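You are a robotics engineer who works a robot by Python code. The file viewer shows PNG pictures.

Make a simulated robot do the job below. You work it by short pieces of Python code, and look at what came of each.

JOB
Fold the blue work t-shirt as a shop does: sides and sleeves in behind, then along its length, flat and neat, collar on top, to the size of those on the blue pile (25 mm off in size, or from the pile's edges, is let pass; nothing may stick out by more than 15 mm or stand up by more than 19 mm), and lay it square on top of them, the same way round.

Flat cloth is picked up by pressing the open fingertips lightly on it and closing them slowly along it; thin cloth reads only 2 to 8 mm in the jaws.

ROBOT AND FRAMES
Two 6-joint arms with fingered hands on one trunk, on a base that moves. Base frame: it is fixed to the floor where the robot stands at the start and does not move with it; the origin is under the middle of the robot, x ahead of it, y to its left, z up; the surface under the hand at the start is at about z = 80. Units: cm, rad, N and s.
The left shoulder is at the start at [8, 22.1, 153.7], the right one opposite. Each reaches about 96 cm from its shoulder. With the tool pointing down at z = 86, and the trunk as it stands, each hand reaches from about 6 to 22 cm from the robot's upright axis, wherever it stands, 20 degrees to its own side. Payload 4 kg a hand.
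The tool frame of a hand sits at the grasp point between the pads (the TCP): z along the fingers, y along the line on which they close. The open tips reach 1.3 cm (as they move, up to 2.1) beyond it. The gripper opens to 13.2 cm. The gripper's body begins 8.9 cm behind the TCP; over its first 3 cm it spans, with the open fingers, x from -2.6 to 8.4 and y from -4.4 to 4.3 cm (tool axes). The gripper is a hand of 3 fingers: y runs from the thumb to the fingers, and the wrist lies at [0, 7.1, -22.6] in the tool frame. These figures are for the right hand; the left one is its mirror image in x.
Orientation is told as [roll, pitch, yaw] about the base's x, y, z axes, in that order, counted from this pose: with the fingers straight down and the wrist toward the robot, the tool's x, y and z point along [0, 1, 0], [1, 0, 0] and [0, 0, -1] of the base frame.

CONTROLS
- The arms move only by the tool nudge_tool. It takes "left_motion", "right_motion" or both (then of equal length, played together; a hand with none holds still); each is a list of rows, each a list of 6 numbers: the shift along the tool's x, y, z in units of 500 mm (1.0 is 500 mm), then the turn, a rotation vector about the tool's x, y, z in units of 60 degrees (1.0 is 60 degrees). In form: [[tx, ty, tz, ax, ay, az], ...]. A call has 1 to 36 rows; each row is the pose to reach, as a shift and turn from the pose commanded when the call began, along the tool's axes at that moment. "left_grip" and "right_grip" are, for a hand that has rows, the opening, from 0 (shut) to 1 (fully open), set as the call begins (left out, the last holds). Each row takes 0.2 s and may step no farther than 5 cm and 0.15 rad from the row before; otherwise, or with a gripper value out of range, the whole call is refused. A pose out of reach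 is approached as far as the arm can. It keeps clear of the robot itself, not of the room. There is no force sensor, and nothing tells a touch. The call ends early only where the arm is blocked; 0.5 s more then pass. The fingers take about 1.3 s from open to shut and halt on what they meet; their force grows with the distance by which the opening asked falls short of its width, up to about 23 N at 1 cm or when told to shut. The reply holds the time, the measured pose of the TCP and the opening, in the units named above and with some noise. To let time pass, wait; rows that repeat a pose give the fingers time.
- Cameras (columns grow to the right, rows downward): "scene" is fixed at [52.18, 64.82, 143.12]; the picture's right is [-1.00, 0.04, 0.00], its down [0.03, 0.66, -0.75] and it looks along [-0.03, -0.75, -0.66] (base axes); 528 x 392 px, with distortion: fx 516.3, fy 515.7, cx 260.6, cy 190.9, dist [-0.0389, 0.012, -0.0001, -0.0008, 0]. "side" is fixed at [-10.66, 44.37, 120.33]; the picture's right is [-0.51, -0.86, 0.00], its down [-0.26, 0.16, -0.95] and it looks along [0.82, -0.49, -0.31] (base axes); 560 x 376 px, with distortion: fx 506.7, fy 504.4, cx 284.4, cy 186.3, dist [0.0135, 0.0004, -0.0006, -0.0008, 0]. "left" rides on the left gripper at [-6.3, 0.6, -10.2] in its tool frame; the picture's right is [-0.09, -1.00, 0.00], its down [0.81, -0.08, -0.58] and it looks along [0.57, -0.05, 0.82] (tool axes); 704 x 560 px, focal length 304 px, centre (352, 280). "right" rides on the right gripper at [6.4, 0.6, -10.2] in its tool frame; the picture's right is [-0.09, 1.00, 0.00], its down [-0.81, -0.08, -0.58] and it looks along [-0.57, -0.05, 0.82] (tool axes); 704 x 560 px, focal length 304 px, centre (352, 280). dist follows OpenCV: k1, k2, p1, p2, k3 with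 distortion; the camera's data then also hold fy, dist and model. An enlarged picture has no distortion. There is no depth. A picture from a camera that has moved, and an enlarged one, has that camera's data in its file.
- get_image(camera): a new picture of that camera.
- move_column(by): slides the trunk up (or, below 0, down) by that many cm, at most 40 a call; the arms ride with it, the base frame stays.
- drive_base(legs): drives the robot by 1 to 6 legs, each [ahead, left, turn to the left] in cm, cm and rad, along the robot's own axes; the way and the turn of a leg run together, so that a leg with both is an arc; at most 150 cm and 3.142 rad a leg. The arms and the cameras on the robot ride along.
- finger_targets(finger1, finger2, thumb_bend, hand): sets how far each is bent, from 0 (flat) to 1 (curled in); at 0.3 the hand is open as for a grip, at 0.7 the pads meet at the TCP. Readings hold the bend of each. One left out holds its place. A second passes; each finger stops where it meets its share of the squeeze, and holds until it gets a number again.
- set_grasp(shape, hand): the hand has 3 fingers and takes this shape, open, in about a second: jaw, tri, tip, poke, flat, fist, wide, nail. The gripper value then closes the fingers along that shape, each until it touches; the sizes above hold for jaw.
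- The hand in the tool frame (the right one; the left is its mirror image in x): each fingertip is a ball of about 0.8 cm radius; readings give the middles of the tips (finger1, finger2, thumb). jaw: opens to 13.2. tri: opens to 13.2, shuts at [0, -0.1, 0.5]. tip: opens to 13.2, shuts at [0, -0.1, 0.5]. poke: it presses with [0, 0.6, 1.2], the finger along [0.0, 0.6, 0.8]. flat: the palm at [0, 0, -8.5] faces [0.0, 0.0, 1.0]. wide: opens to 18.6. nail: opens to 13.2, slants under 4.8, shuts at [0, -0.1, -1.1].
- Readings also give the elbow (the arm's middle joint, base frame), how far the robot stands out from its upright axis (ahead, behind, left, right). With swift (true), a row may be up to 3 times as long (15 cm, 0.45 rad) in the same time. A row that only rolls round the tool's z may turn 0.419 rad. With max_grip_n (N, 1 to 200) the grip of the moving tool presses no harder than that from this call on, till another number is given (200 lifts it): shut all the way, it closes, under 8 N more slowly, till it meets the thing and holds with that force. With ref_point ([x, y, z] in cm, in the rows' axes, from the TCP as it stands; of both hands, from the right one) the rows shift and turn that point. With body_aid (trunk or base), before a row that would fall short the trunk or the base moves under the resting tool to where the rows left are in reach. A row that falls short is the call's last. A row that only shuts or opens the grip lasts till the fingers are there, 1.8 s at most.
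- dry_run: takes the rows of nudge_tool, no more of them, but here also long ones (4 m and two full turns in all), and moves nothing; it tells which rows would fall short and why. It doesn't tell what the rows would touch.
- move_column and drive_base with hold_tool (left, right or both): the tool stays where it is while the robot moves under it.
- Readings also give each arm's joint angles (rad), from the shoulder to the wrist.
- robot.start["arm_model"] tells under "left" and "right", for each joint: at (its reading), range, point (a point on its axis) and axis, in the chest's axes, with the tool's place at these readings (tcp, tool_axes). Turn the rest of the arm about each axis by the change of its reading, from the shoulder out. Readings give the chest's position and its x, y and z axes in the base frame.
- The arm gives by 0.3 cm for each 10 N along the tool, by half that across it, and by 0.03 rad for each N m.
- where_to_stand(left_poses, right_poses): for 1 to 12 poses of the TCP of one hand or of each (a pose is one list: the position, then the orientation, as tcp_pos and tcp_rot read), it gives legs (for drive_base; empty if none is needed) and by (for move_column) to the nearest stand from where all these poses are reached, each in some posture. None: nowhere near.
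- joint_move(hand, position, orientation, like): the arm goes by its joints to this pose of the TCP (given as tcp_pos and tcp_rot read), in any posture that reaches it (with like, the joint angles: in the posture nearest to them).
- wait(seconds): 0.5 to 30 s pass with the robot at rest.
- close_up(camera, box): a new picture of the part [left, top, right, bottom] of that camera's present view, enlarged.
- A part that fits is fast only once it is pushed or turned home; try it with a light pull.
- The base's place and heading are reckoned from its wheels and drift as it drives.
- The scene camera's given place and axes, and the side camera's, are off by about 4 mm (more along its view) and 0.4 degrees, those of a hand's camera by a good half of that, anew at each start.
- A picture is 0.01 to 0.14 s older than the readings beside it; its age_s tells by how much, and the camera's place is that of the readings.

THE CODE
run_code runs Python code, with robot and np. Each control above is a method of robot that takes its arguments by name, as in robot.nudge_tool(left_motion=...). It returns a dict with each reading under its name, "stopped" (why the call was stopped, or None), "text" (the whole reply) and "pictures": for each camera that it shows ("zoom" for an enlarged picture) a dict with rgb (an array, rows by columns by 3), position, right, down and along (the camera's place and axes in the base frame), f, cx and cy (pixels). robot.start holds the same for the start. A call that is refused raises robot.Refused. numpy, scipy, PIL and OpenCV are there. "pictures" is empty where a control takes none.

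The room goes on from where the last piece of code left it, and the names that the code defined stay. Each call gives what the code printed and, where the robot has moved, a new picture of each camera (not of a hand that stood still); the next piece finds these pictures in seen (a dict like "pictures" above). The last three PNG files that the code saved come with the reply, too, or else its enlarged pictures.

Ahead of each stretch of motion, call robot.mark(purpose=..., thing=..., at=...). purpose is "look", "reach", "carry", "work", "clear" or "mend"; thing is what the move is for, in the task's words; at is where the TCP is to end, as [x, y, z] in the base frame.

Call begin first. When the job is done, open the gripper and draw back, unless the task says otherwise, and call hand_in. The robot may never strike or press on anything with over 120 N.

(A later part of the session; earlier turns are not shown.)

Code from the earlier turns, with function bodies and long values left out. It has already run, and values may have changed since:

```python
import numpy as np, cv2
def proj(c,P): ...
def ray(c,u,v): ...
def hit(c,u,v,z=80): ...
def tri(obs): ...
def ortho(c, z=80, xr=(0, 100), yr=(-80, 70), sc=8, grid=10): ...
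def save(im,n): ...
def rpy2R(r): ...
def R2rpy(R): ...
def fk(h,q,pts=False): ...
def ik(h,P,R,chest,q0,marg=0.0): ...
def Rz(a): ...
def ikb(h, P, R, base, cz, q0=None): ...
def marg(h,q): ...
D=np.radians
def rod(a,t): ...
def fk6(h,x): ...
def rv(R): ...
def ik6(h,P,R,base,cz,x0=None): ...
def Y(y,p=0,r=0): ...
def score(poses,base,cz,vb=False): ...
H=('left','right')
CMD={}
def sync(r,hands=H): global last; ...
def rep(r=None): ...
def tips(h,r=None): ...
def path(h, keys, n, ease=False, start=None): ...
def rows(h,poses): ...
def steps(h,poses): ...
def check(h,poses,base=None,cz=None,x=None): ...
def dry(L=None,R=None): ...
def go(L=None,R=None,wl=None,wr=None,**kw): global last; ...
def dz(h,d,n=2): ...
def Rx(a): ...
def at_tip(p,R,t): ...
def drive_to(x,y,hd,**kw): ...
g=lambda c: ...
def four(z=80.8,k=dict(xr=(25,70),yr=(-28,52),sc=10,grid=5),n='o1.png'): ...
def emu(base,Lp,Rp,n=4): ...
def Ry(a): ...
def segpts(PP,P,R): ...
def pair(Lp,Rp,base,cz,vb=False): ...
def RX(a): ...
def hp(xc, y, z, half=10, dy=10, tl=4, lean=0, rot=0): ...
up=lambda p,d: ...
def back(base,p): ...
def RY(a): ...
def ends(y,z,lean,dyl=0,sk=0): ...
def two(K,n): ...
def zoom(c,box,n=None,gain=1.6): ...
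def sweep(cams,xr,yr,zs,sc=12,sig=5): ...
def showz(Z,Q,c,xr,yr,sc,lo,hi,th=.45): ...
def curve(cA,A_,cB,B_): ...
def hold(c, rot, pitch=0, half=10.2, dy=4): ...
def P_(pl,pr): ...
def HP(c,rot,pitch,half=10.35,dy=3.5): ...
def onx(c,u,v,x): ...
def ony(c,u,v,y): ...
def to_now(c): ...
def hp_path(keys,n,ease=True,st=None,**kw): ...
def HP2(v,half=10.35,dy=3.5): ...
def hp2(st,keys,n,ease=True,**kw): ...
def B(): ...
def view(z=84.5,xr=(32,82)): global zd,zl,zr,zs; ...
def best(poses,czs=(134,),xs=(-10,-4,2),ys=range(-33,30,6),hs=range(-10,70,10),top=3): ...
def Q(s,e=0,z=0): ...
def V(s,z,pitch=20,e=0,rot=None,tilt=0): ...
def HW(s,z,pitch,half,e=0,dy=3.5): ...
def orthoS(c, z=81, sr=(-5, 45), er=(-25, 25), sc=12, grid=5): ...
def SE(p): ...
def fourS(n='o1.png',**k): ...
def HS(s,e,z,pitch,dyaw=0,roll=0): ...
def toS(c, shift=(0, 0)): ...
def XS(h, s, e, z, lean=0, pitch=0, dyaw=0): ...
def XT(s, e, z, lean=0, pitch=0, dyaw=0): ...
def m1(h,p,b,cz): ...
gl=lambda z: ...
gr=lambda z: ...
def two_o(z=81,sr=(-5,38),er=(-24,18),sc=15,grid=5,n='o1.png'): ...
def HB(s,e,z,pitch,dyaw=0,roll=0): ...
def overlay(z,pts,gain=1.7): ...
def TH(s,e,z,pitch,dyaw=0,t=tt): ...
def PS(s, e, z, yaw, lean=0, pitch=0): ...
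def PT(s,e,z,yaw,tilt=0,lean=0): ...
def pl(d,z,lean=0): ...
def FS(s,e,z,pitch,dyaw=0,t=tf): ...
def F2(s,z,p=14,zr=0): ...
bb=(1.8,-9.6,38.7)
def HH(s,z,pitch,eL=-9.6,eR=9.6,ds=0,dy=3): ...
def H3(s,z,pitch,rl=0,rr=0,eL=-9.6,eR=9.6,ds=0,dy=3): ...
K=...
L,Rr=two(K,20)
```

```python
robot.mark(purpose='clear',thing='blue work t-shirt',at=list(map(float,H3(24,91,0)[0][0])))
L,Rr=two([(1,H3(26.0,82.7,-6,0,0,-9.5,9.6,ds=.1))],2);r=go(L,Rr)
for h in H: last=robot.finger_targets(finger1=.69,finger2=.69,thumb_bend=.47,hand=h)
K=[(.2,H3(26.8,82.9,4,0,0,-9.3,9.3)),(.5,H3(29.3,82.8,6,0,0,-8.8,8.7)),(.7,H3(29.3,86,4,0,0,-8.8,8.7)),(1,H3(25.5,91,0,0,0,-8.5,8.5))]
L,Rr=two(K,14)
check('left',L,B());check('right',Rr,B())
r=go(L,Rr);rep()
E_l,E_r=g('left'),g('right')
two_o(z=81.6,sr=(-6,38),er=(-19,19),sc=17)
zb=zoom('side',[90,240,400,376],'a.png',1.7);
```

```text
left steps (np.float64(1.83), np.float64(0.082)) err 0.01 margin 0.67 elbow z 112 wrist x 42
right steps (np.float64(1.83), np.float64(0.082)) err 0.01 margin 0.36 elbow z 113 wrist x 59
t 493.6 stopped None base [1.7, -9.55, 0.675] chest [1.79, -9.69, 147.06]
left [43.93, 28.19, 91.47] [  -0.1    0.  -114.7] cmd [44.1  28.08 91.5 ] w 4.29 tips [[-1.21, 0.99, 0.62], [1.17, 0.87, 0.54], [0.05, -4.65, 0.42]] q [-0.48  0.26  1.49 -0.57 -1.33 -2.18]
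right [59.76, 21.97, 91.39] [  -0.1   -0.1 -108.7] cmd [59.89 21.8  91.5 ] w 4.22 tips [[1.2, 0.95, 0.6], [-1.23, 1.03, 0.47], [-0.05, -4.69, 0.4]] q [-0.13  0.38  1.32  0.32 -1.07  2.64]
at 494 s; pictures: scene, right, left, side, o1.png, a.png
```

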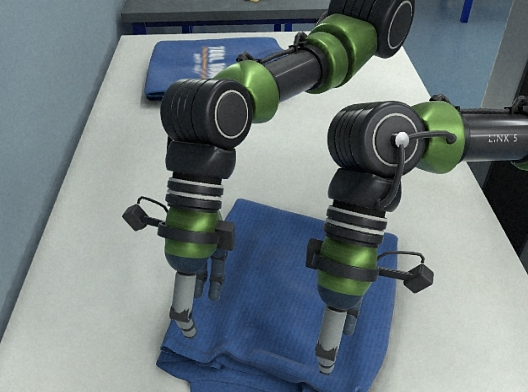

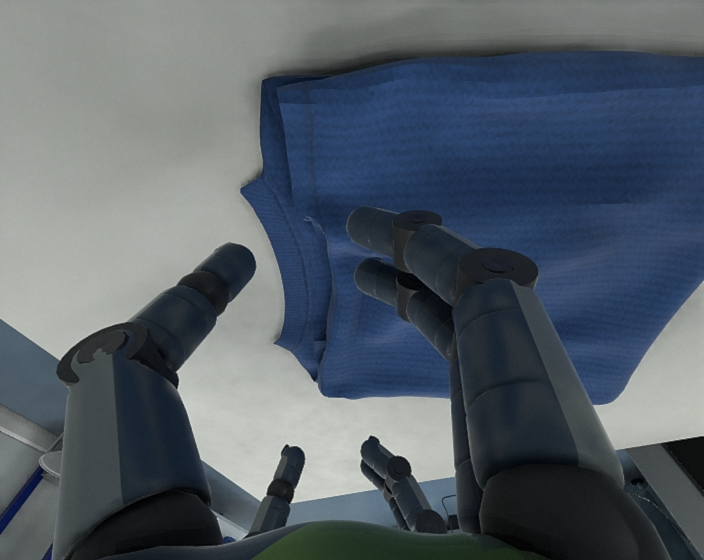

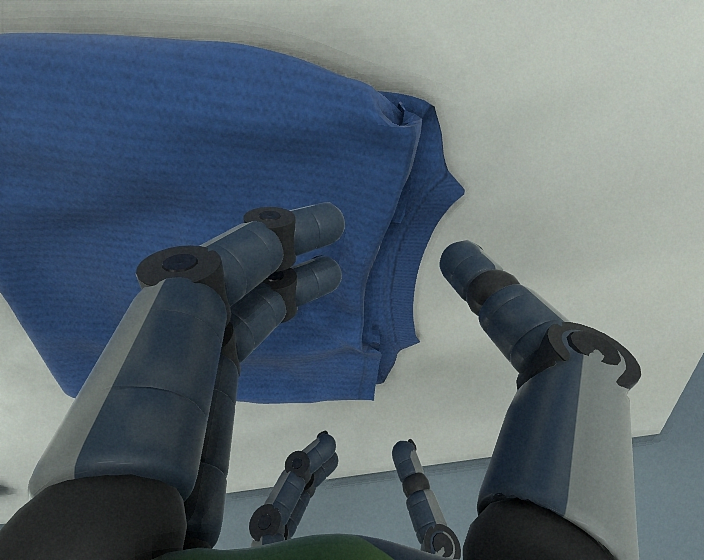

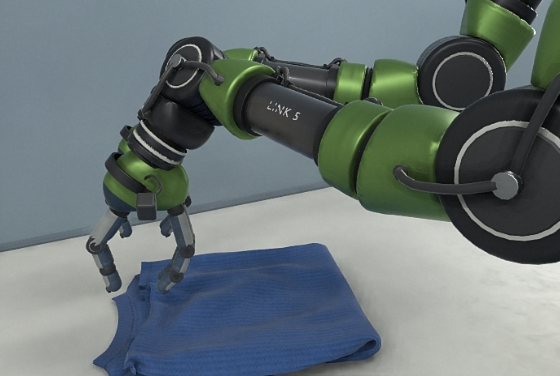

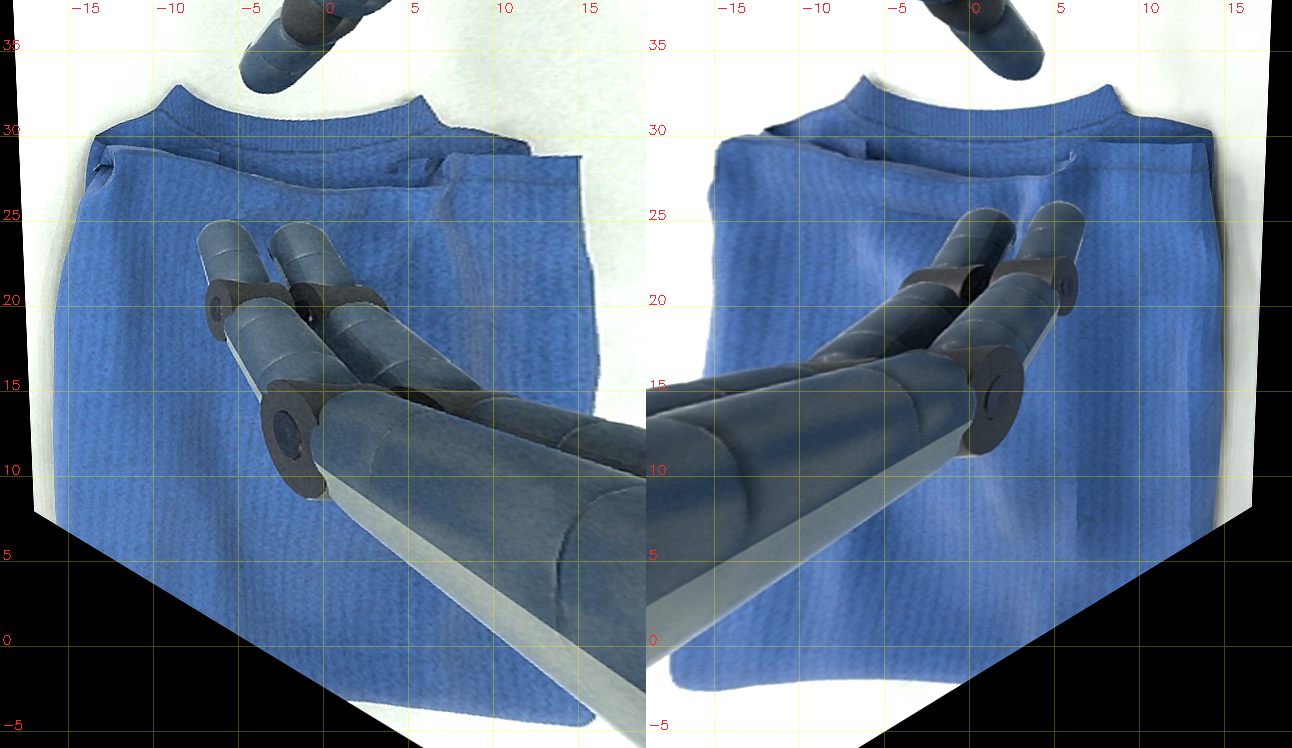

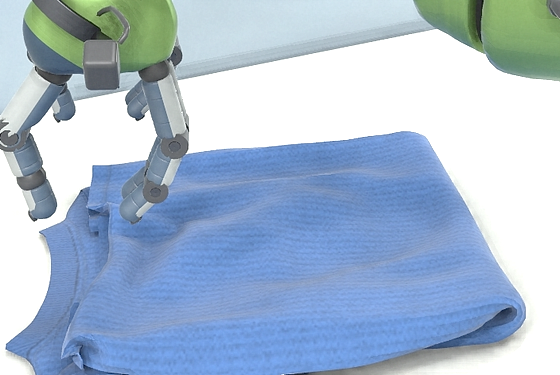

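```python
cs=g('scene')
za=zoom('scene',[150,185,410,392],'a.png',1.7)
save(np.hstack([orthoS(cs,z=81.8,sr=(-6,38),er=(-21,19),sc=17,grid=2.5),]),'b.png')
print(SE(cs['position']),SE(g('side')['position']))
zb=zoom('side',[250,230,400,376],'c.png',1.7)
```

```text
[ 62.62 -14.58 143.12] [ 20.38 -65.41 120.33]
at 494 s; pictures: a.png, b.png, c.png
```

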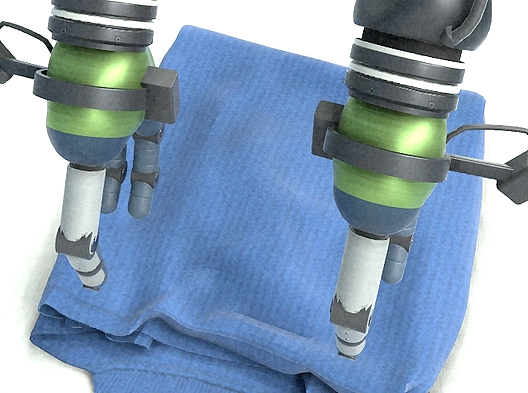

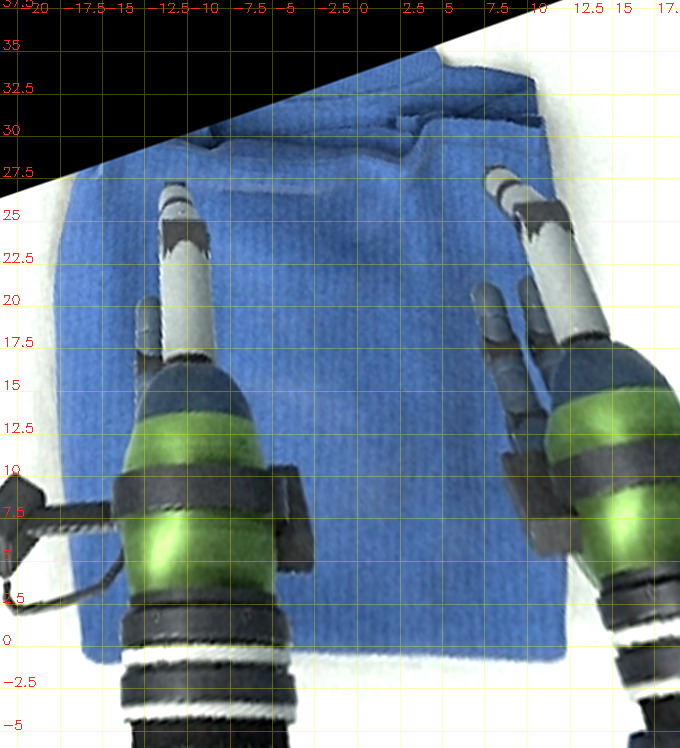

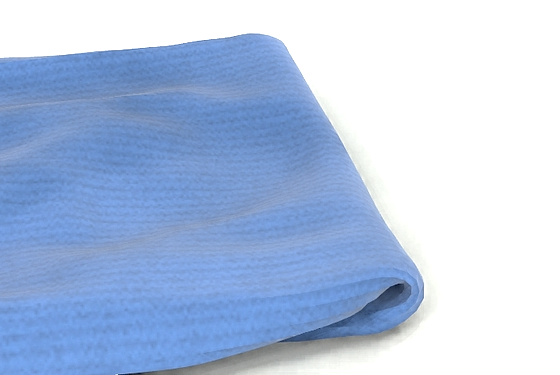

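```python
for cz in (147,140,136,132):
    print(cz,[np.round(pair(*H3(*p,0,0,-10.6,10.8),bb,cz),2).tolist() for p in [(28,81.7,-12),(26.5,81.7,-23),(25,90,-10),(22,96,0)]])
print()
def PP_(x,z,pitch,y=-53.8,half=10.7,rot=-88.8): 
    return HP((x,y,z),rot,pitch,half,3)
for b_ in [(3.5,-24.5,-14),(4,-33,-20),(4,-33,-30),(4,-28,-25),(4,-33,-10)]:
  for cz in (154,146,138):
    print(b_,cz,[np.round(pair(*PP_(*p),b_,cz),2)[0].tolist() for p in [(45,122,30),(62,122,30),(76,119,20),(76,119,35),(76,119,50),(62,102,35),(47,87,35),(43,86,20),(43,86,45)]])
```

```text
147 [[-0.61, 21.23], [-24.95, 21.4], [0.36, 20.42], [0.37, 19.94]]
140 [[0.35, 20.73], [0.28, 21.02], [0.31, 20.45], [0.31, 20.19]]
136 [[0.32, 20.66], [0.29, 20.88], [0.28, 20.53], [0.25, 20.39]]
132 [[0.29, 20.66], [0.27, 20.84], [0.24, 20.65], [0.16, 20.62]]

(3.5, -24.5, -14) 154 [0.13, 0.28, 0.26, 0.4, 0.76, 0.86, 0.75, 0.83, 0.52]
(3.5, -24.5, -14) 146 [0.03, 0.18, 0.19, 0.28, 0.48, 0.59, 0.75, 0.71, 0.6]
(3.5, -24.5, -14) 138 [0.0, 0.09, 0.14, 0.19, 0.31, 0.41, 0.6, 0.52, 0.58]
(4, -33, -20) 154 [0.06, 0.11, 0.1, 0.19, 0.48, 0.55, 0.82, 0.84, 0.57]
(4, -33, -20) 146 [-1.86, 0.05, 0.06, 0.12, 0.26, 0.32, 0.77, 0.58, 0.56]
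(4, -33, -20) 138 [-3.42, 0.0, 0.03, 0.06, 0.15, 0.19, 0.55, 0.41, 0.54]
(4, -33, -30) 154 [0.07, 0.12, 0.13, 0.23, 0.57, 0.56, 0.75, 0.79, 0.48]
(4, -33, -30) 146 [-1.19, 0.06, 0.08, 0.14, 0.31, 0.32, 0.7, 0.52, 0.46]
(4, -33, -30) 138 [-2.08, 0.01, 0.05, 0.09, 0.18, 0.2, 0.55, 0.36, 0.44]
(4, -28, -25) 154 [0.17, 0.21, 0.21, 0.34, 0.71, 0.74, 0.74, 0.77, 0.52]
(4, -28, -25) 146 [0.08, 0.13, 0.15, 0.23, 0.43, 0.48, 0.69, 0.66, 0.5]
(4, -28, -25) 138 [-0.18, 0.06, 0.11, 0.15, 0.27, 0.32, 0.63, 0.53, 0.48]
(4, -33, -10) 154 [-1.46, 0.13, 0.1, 0.19, 0.45, 0.59, 0.83, 0.8, 0.66]
(4, -33, -10) 146 [-7.12, 0.06, 0.06, 0.11, 0.25, 0.36, 0.74, 0.63, 0.65]
(4, -33, -10) 138 [-7.77, -0.22, 0.03, 0.06, 0.14, 0.22, 0.48, 0.39, 0.53]
at 494 s; pictures: none, as the robot has not moved
```

```python
def PIN(d,sf=25.3,zt=80.83,zf=82.05,dzz=0,eL=-11.2,eR=11.3):
    # thumbs on the table, fingers on the stack, d apart
    p=-np.degrees(np.arcsin((zf-zt+.1)/d));s=sf+.5*d*np.cos(D(p))
    return H3(s,(zt+zf)/2+.02+dzz,p,0,0,eL,eR)
p0=PIN(7.3,dzz=7+1.5)
L,Rr=two([(1,p0)],4)
check('left',L,B());check('right',Rr,B())
robot.mark(purpose='reach',thing='blue work t-shirt',at=list(map(float,PIN(7.3)[0][0])))
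r=go(L,Rr,wl=5.65,wr=5.65)
r=robot.move_column(by=-7);last=r
for h in H: CMD[h]=(CMD[h][0]+[0,0,-7],CMD[h][1])
rep();print([SE(t) for t in tips('left')],[SE(t) for t in tips('right')])
two_o(z=80.4,sr=(20,38),er=(-19,19),sc=19)
```

```text
left steps (np.float64(1.13), np.float64(0.045)) err 0.00 margin 0.67 elbow z 112 wrist x 41
right steps (np.float64(1.15), np.float64(0.045)) err 0.00 margin 0.36 elbow z 115 wrist x 63
t 496.4 stopped None base [1.7, -9.55, 0.675] chest [1.86, -9.59, 140.02]
left [42.67, 32.45, 83.51] [   0.7  -10.4 -114.7] cmd [42.88 32.32 83.45] w 5.61 tips [[-1.21, 3.68, 0.54], [1.17, 3.56, 0.51], [-0.05, -3.81, 0.4]] q [-0.32  0.33  1.39 -0.36 -1.35 -2.34]
right [63.77, 24.25, 83.37] [  -0.5  -10.5 -108.7] cmd [63.78 24.   83.45] w 5.61 tips [[1.13, 3.59, 0.58], [-1.25, 3.5, 0.68], [-0.01, -3.8, 0.4]] q [-0.14  0.66  0.86  0.25 -1.06  2.64]
[array([ 25.38, -12.84,  83.63]), array([ 25.38, -10.46,  83.67]), array([ 32.7 , -11.29,  82.43])] [array([25.64, 12.51, 83.44]), array([25.59, 10.13, 83.35]), array([32.87, 10.99, 82.29])]
at 496 s; pictures: scene, right, left, side, o1.png
```

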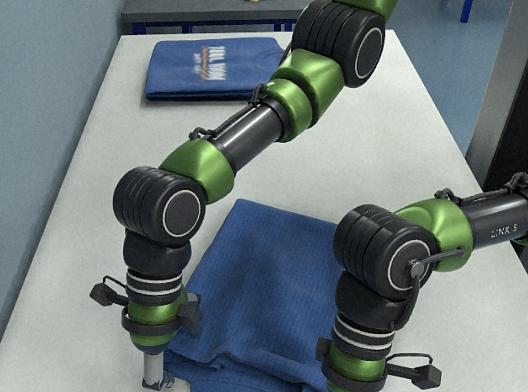

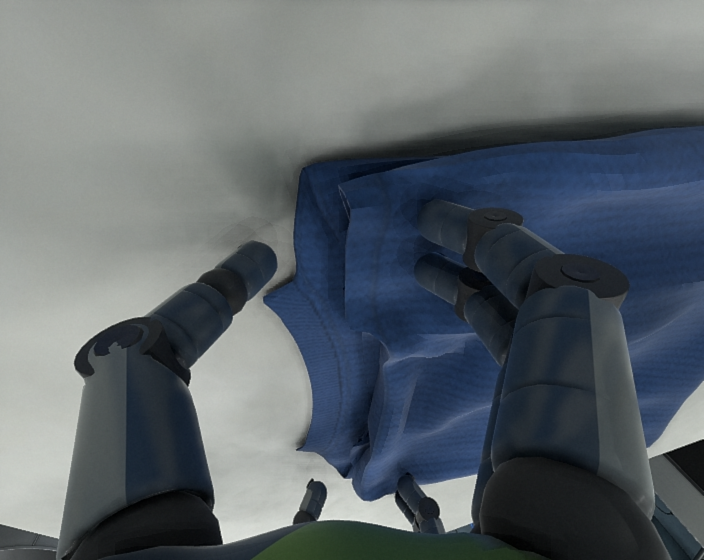

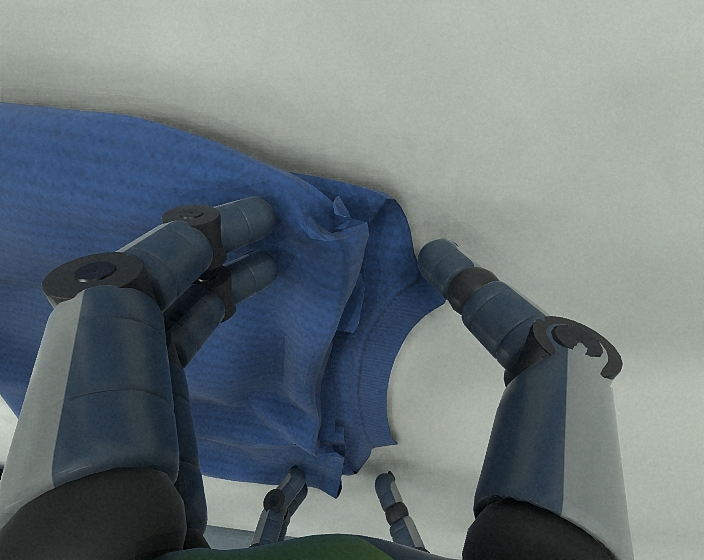

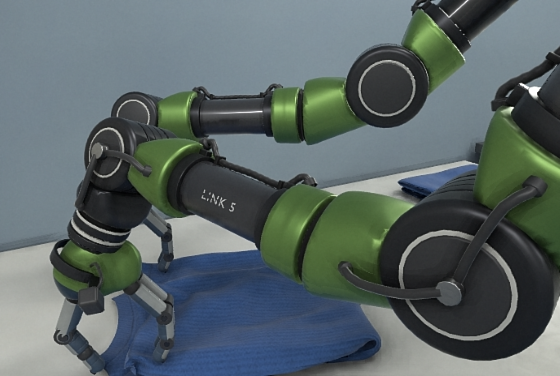

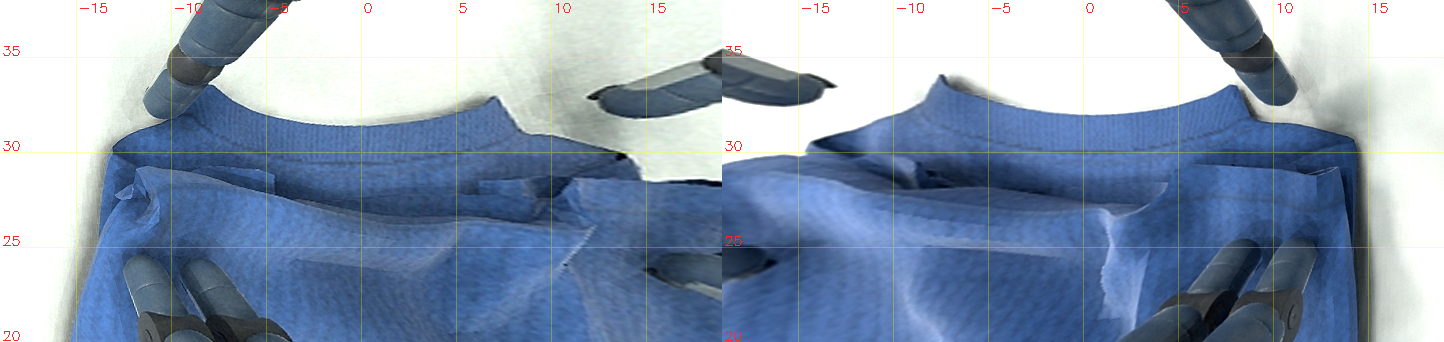

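```python
robot.mark(purpose='carry',thing='blue work t-shirt',at=list(map(float,PIN(3.6)[0][0])))
L,Rr=two([(1,PIN(7.3))],3);r=go(L,Rr)
print([SE(t) for t in tips('left')],[SE(t) for t in tips('right')])
for d in (5.9,4.7):
    L,Rr=two([(1,PIN(d))],2);r=go(L,Rr,wl=d-1.65,wr=d-1.65,max_grip_n=12)
    print(d,[SE(t) for t in tips('left')],[SE(t) for t in tips('right')])
zoom('left',[230,130,500,380],'a.png',2.3);zoom('right',[200,130,470,380],'b.png',2.9);zoom('side',[60,300,200,376],'c.png',1.8);
```

```text
[array([ 25.38, -12.82,  82.19]), array([ 25.39, -10.44,  82.23]), array([ 32.58, -11.21,  80.98])] [array([25.68, 12.5 , 82.21]), array([25.53, 10.16, 82.28]), array([32.85, 10.98, 81.08])]
5.9 [array([ 26.01, -12.7 ,  82.17]), array([ 26.06, -10.32,  82.22]), array([ 30.39, -11.27,  81.37])] [array([25.79, 12.53, 82.03]), array([25.71, 10.16, 82.  ]), array([30.93, 11.1 , 81.05])]
4.7 [array([ 25.83, -12.65,  81.95]), array([ 25.68, -10.34,  82.08]), array([ 29.76, -11.35,  81.1 ])] [array([26.3 , 12.46, 82.  ]), array([25.89,  9.99, 82.07]), array([29.38, 11.01, 81.25])]
at 500 s; pictures: scene, right, left, side, a.png, b.png, c.png
```

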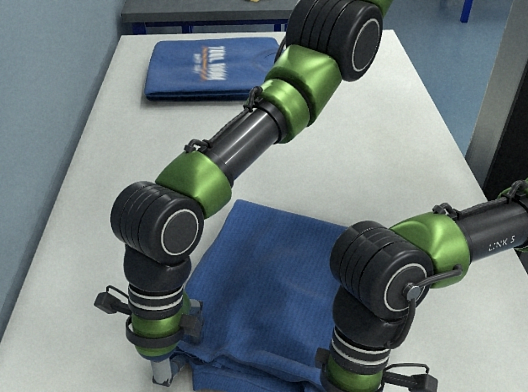

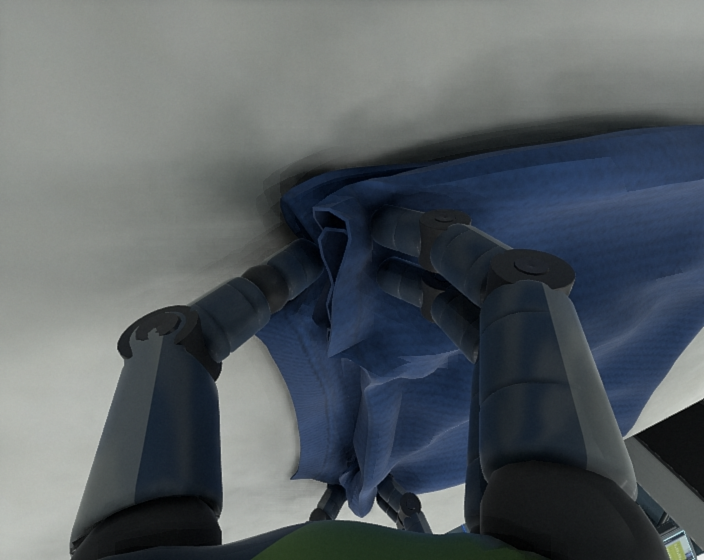

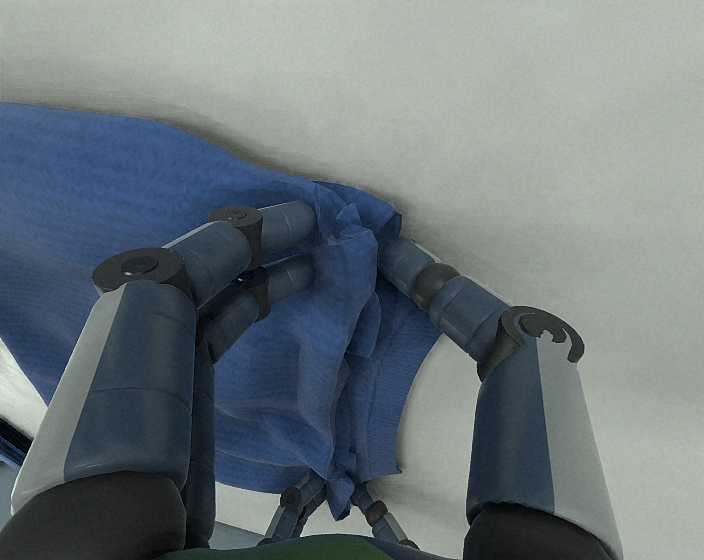

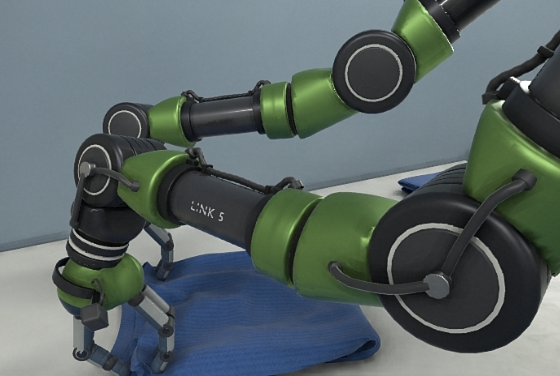

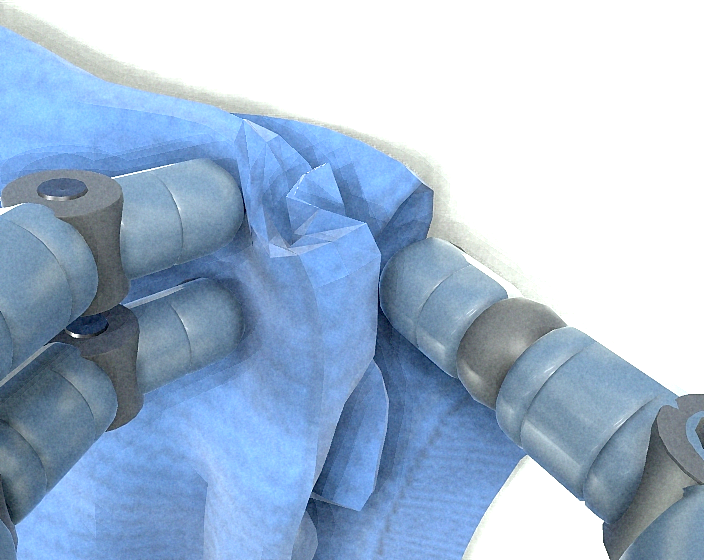

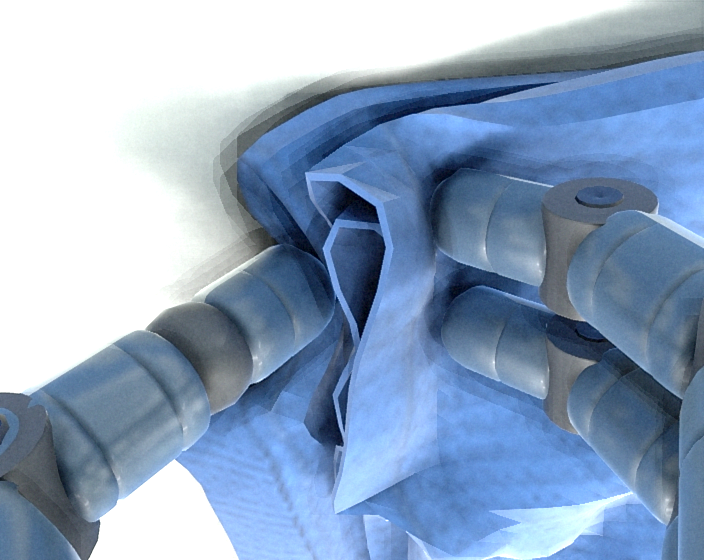

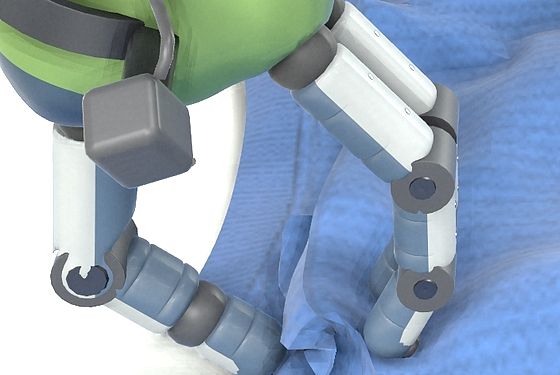

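```python
r=robot.wait(seconds=.5) if False else None
two_o(z=80.5,sr=(22,38),er=(-19,19),sc=19)
rep()
zoom('scene',[130,340,230,392],'a.png',2.0);zoom('left',[300,440,420,530],'b.png',2.2);zoom('right',[280,440,400,530],'c.png',2.8);
two_o(z=80.5,sr=(22,38),er=(-19,19),sc=19,n='o2.png')
```

```text
t 499.6 stopped None base [1.7, -9.55, 0.675] chest [1.83, -9.61, 140.03]
left [42.24, 31.3, 81.97] [   1.1  -16.2 -114.7] cmd [42.4  31.12 81.94] w 2.75 tips [[-1.14, 1.95, 0.57], [1.18, 2.01, 0.49], [-0.04, -2.12, 0.29]] q [-0.3   0.35  1.32 -0.28 -1.36 -2.35]
right [63.23, 23.07, 81.9] [  -0.7  -16.5 -108.6] cmd [63.31 22.8  81.94] w 2.66 tips [[1.25, 1.64, 0.37], [-1.24, 1.93, 0.41], [-0.04, -1.59, 0.21]] q [-0.14  0.72  0.7   0.2  -1.06  2.66]
at 500 s; pictures: b.png, c.png, o2.png
```

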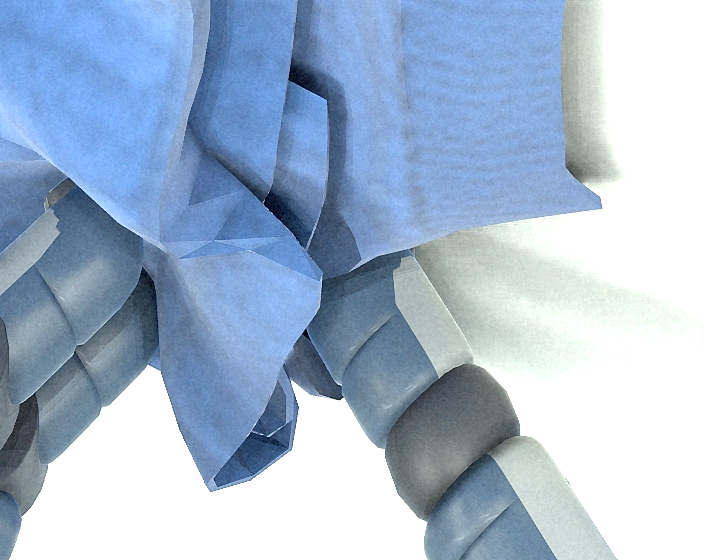

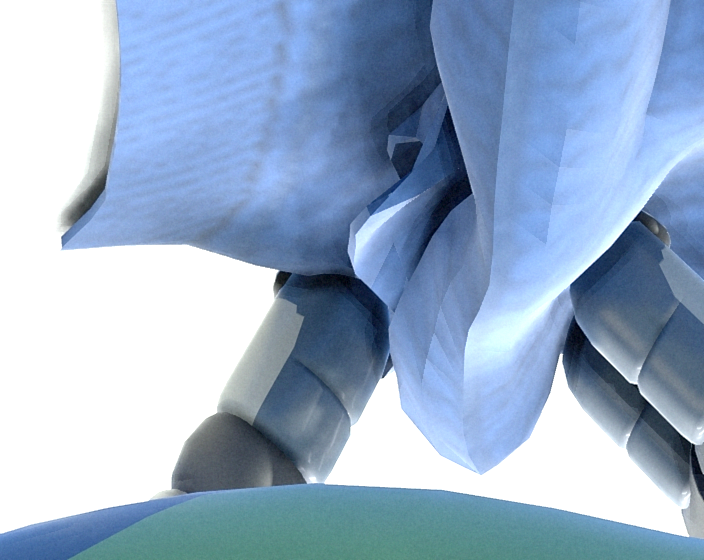

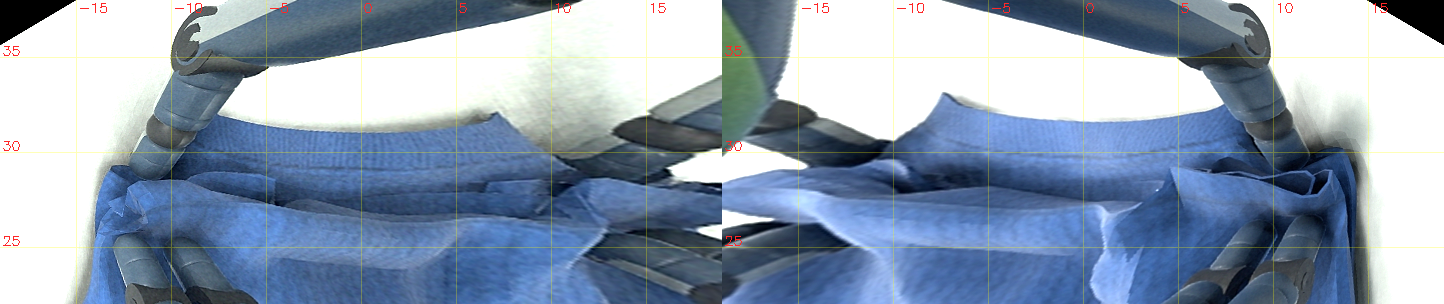

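```python
pz=H3(27.3,81.3,-21,0,0,-11.2,11.3)
L,Rr=two([(1,pz)],2);check('right',Rr,B());r=go(L,Rr)
print([SE(t) for t in tips('left')],[SE(t) for t in tips('right')])
r=go([pz[0]]*2,[pz[1]]*2,wl=0,wr=0,max_grip_n=16);rep()
L,Rr=two([(1,H3(26,86.5,-14,0,0,-11.2,11.3))],5);r=go(L,Rr);rep()
zoom('left',[230,130,500,380],'a.png',2.3);zoom('right',[200,130,470,380],'b.png',2.9);zoom('side',[60,260,240,376],'c.png',1.8);
```

```text
right steps (np.float64(0.14), np.float64(0.041)) err 0.00 margin 0.23 elbow z 115 wrist x 64
[array([ 25.69, -12.67,  82.14]), array([ 25.56, -10.36,  82.29]), array([ 29.49, -11.32,  81.04])] [array([26.08, 12.46, 82.12]), array([25.94, 10.03, 82.28]), array([29.59, 11.04, 81.1 ])]
t 502.3 stopped None base [1.7, -9.56, 0.675] chest [1.76, -9.65, 140.04]
left [42.12, 31.04, 81.87] [   1.4  -20.8 -114.9] cmd [42.32 30.92 81.77] w 1.34 tips [[-1.16, 1.02, 0.42], [1.23, 1.15, 0.35], [0.0, -0.92, 0.13]] q [-0.28  0.39  1.26 -0.21 -1.39 -2.38]
right [63.22, 22.9, 81.79] [  -1.2  -21.1 -108.4] cmd [63.23 22.6  81.77] w 1.56 tips [[1.22, 1.31, 0.35], [-1.25, 1.37, 0.43], [-0.04, -1.03, 0.12]] q [-0.15  0.85  0.46  0.17 -1.02  2.66]
t 503.9 stopped None base [1.7, -9.55, 0.675] chest [1.82, -9.62, 140.04]
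left [41.59, 29.8, 87.0] [   0.8  -14.2 -114.7] cmd [41.82 29.66 86.99] w 1.01 tips [[-1.19, 0.85, 0.41], [1.26, 0.99, 0.47], [0.0, -0.92, 0.13]] q [-0.34  0.32  1.52 -0.31 -1.5  -2.36]
right [62.65, 21.59, 86.82] [  -0.7  -14.1 -108.6] cmd [62.72 21.34 86.99] w 1.32 tips [[1.19, 1.11, 0.38], [-1.2, 1.15, 0.43], [-0.04, -1.03, 0.12]] q [-0.13  0.59  1.07  0.21 -1.26  2.68]
at 504 s; pictures: scene, right, left, side, a.png, b.png, c.png
```

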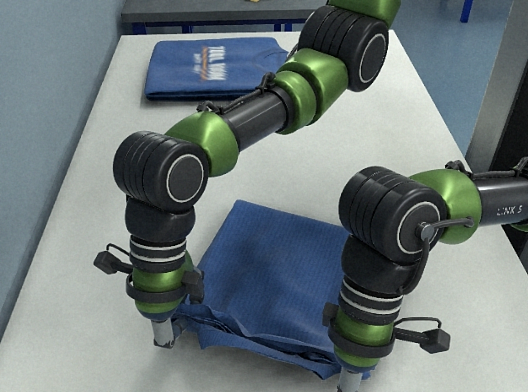

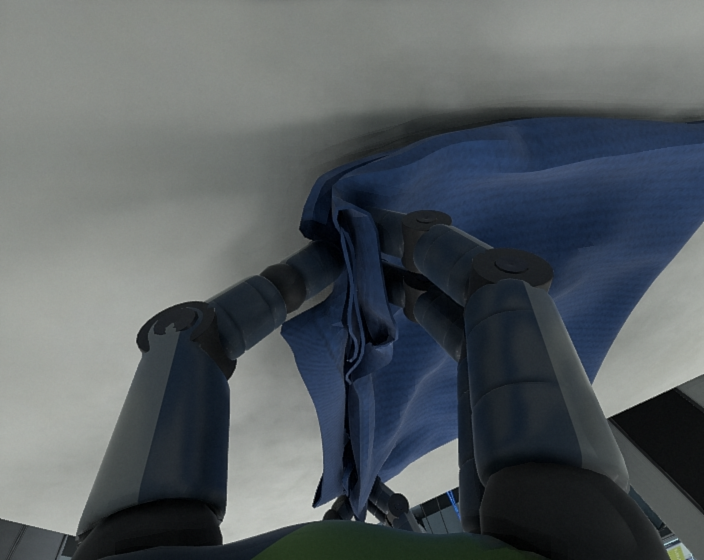

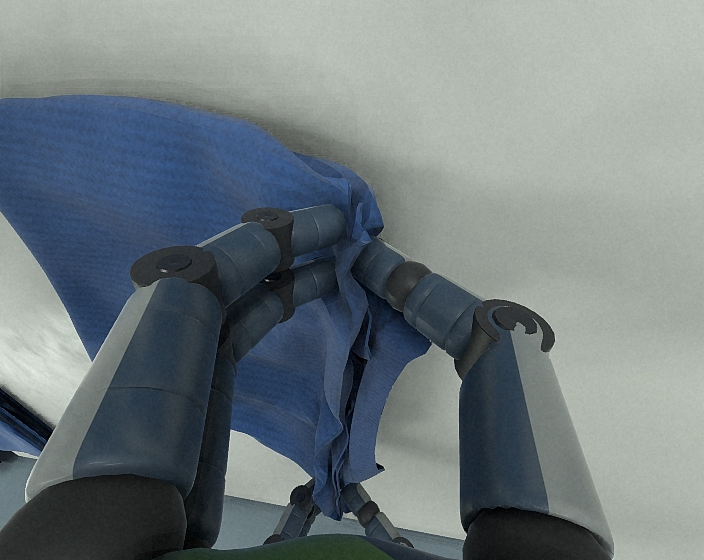

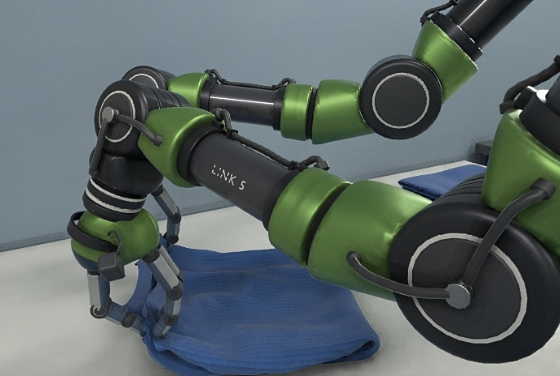

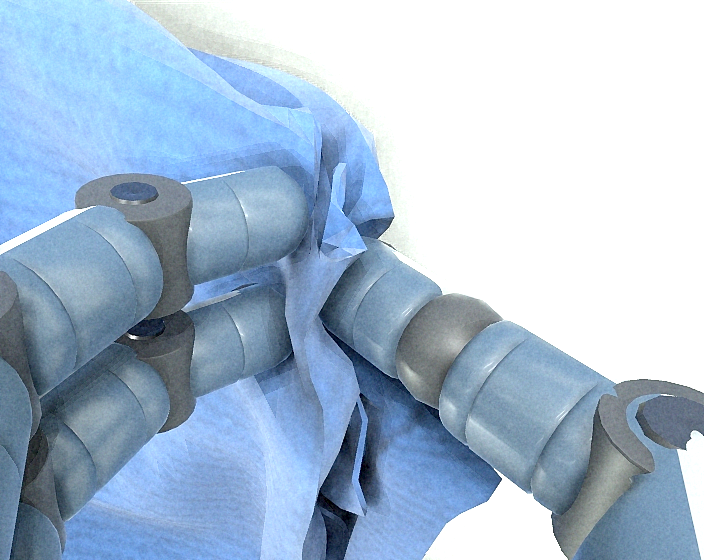

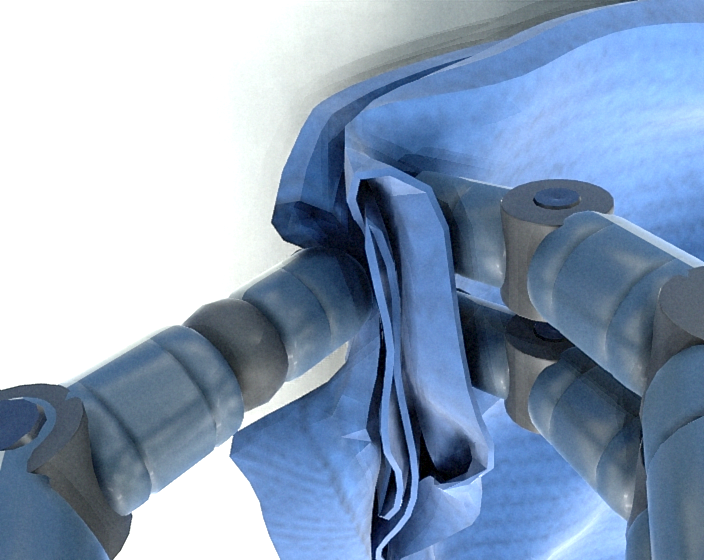

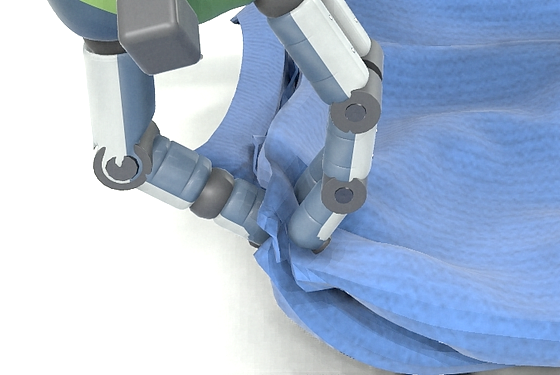

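```python
L,Rr=two([(1,H3(19,98,8,0,0,-11.2,11.3))],9)
check('left',L,B());check('right',Rr,B())
robot.mark(purpose='carry',thing='blue work t-shirt',at=list(map(float,L[-1][0])))
r=go(L,Rr);rep()
zoom('left',[200,100,520,400],'a.png',2.3);zoom('right',[180,100,500,400],'b.png',2.9);zoom('scene',[150,180,430,392],'c.png',1.9);
```

```text
left steps (np.float64(1.51), np.float64(0.043)) err 0.00 margin 0.33 elbow z 104 wrist x 40
right steps (np.float64(1.51), np.float64(0.043)) err 0.00 margin 0.32 elbow z 105 wrist x 62
t 506.3 stopped None base [1.7, -9.55, 0.675] chest [1.78, -9.73, 140.04]
left [38.98, 23.1, 98.46] [  -0.4    7.8 -114.8] cmd [39.16 22.98 98.5 ] w 0.99 tips [[-1.16, 0.93, 0.37], [1.22, 0.93, 0.42], [0.0, -0.92, 0.13]] q [-0.64  0.18  1.99 -0.73 -1.68 -2.31]
right [59.97, 14.88, 98.36] [   0.4    7.7 -108.6] cmd [60.07 14.66 98.5 ] w 1.28 tips [[1.19, 1.11, 0.38], [-1.22, 1.05, 0.43], [-0.04, -1.03, 0.12]] q [ 0.01  0.26  1.87  0.42 -1.4   2.65]
at 507 s; pictures: scene, right, left, side, a.png, b.png, c.png
```

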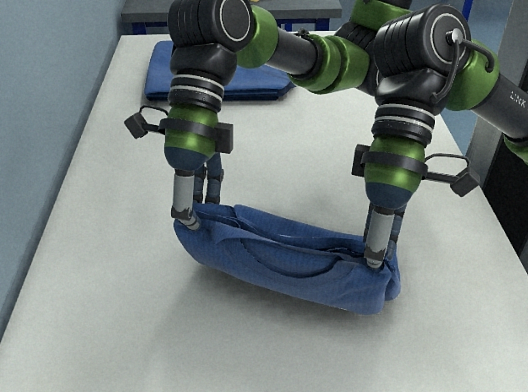

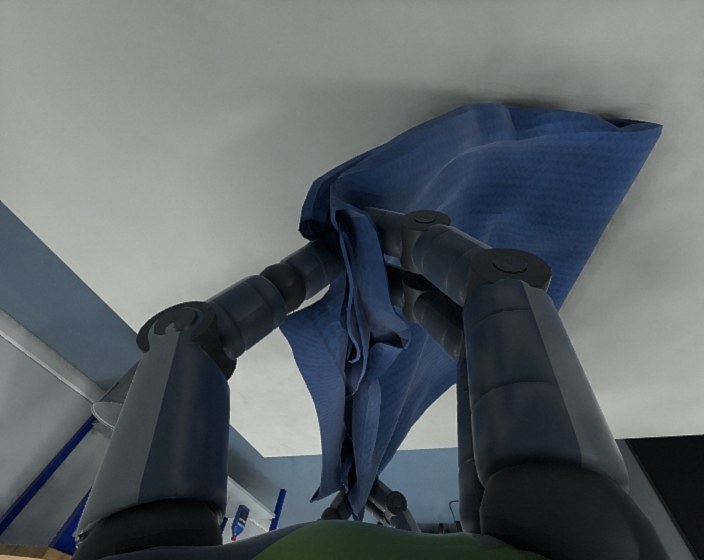

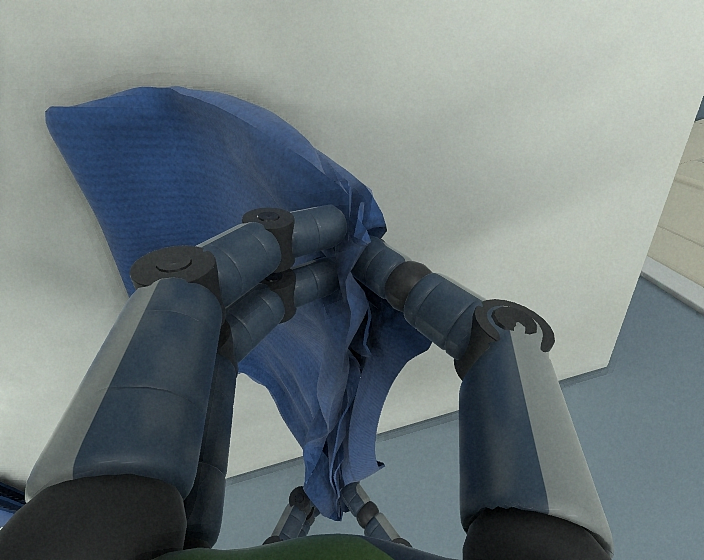

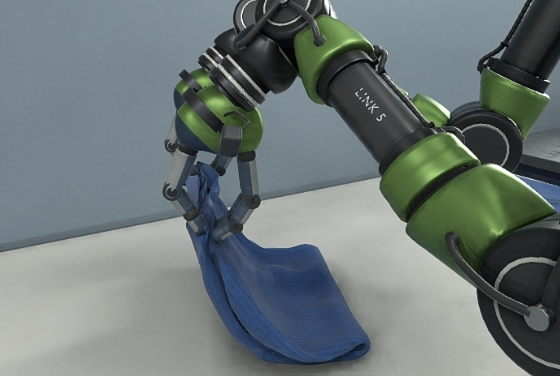

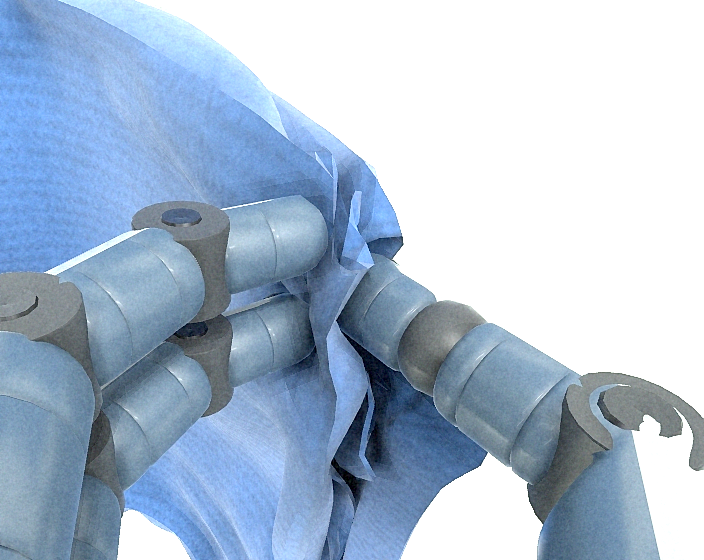

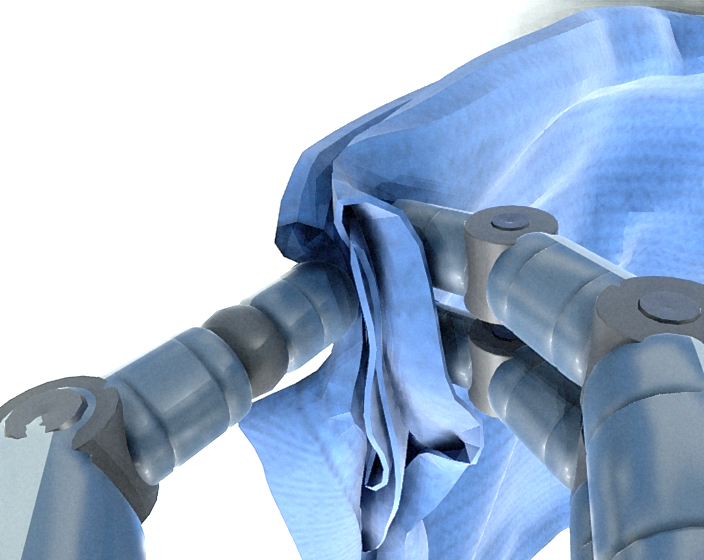

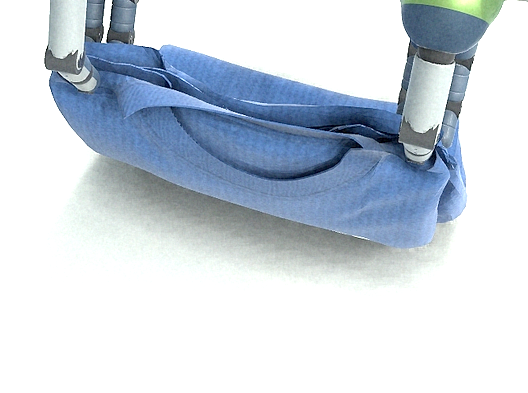

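```python
for p in [(19,112,8),(19,120,20),(21,120,25),(19,120,30)]:print(p,np.round(pair(*H3(*p,0,0,-11.2,11.3),bb,154),2))
r=robot.move_column(by=14);last=r
for h in H: CMD[h]=(CMD[h][0]+[0,0,14],CMD[h][1])
L,Rr=two([(1,H3(20,120,24,0,0,-11.3,11.4))],8)
check('left',L,B());check('right',Rr,B())
r=go(L,Rr);rep()
zoom('side',[100,60,400,376],'a.png',1.8);zoom('scene',[100,40,480,392],'c.png',1.9);
```

```text
(19, 112, 8) [ 0.33 20.71]
(19, 120, 20) [ 0.3  20.85]
(21, 120, 25) [ 0.36 20.75]
(19, 120, 30) [ 0.4  20.29]
left steps (np.float64(1.0), np.float64(0.035)) err 0.00 margin 0.33 elbow z 118 wrist x 35
right steps (np.float64(1.0), np.float64(0.035)) err 0.00 margin 0.35 elbow z 118 wrist x 56
t 511.2 stopped None base [1.7, -9.55, 0.675] chest [1.83, -9.74, 154.06]
left [39.17, 23.95, 120.44] [  -1.1   23.9 -114.7] cmd [ 39.39  23.82 120.46] w 0.97 tips [[-1.16, 0.93, 0.37], [1.22, 0.93, 0.42], [0.0, -0.92, 0.13]] q [-0.75  0.2   2.11 -1.02 -1.64 -2.39]
right [60.42, 15.63, 120.34] [   1.4   23.8 -108.5] cmd [ 60.48  15.43 120.46] w 1.28 tips [[1.2, 0.98, 0.37], [-1.22, 1.05, 0.43], [-0.06, -0.96, 0.15]] q [ 0.07  0.23  2.07  0.57 -1.31  2.65]
at 511 s; pictures: scene, right, left, side, a.png, c.png
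```

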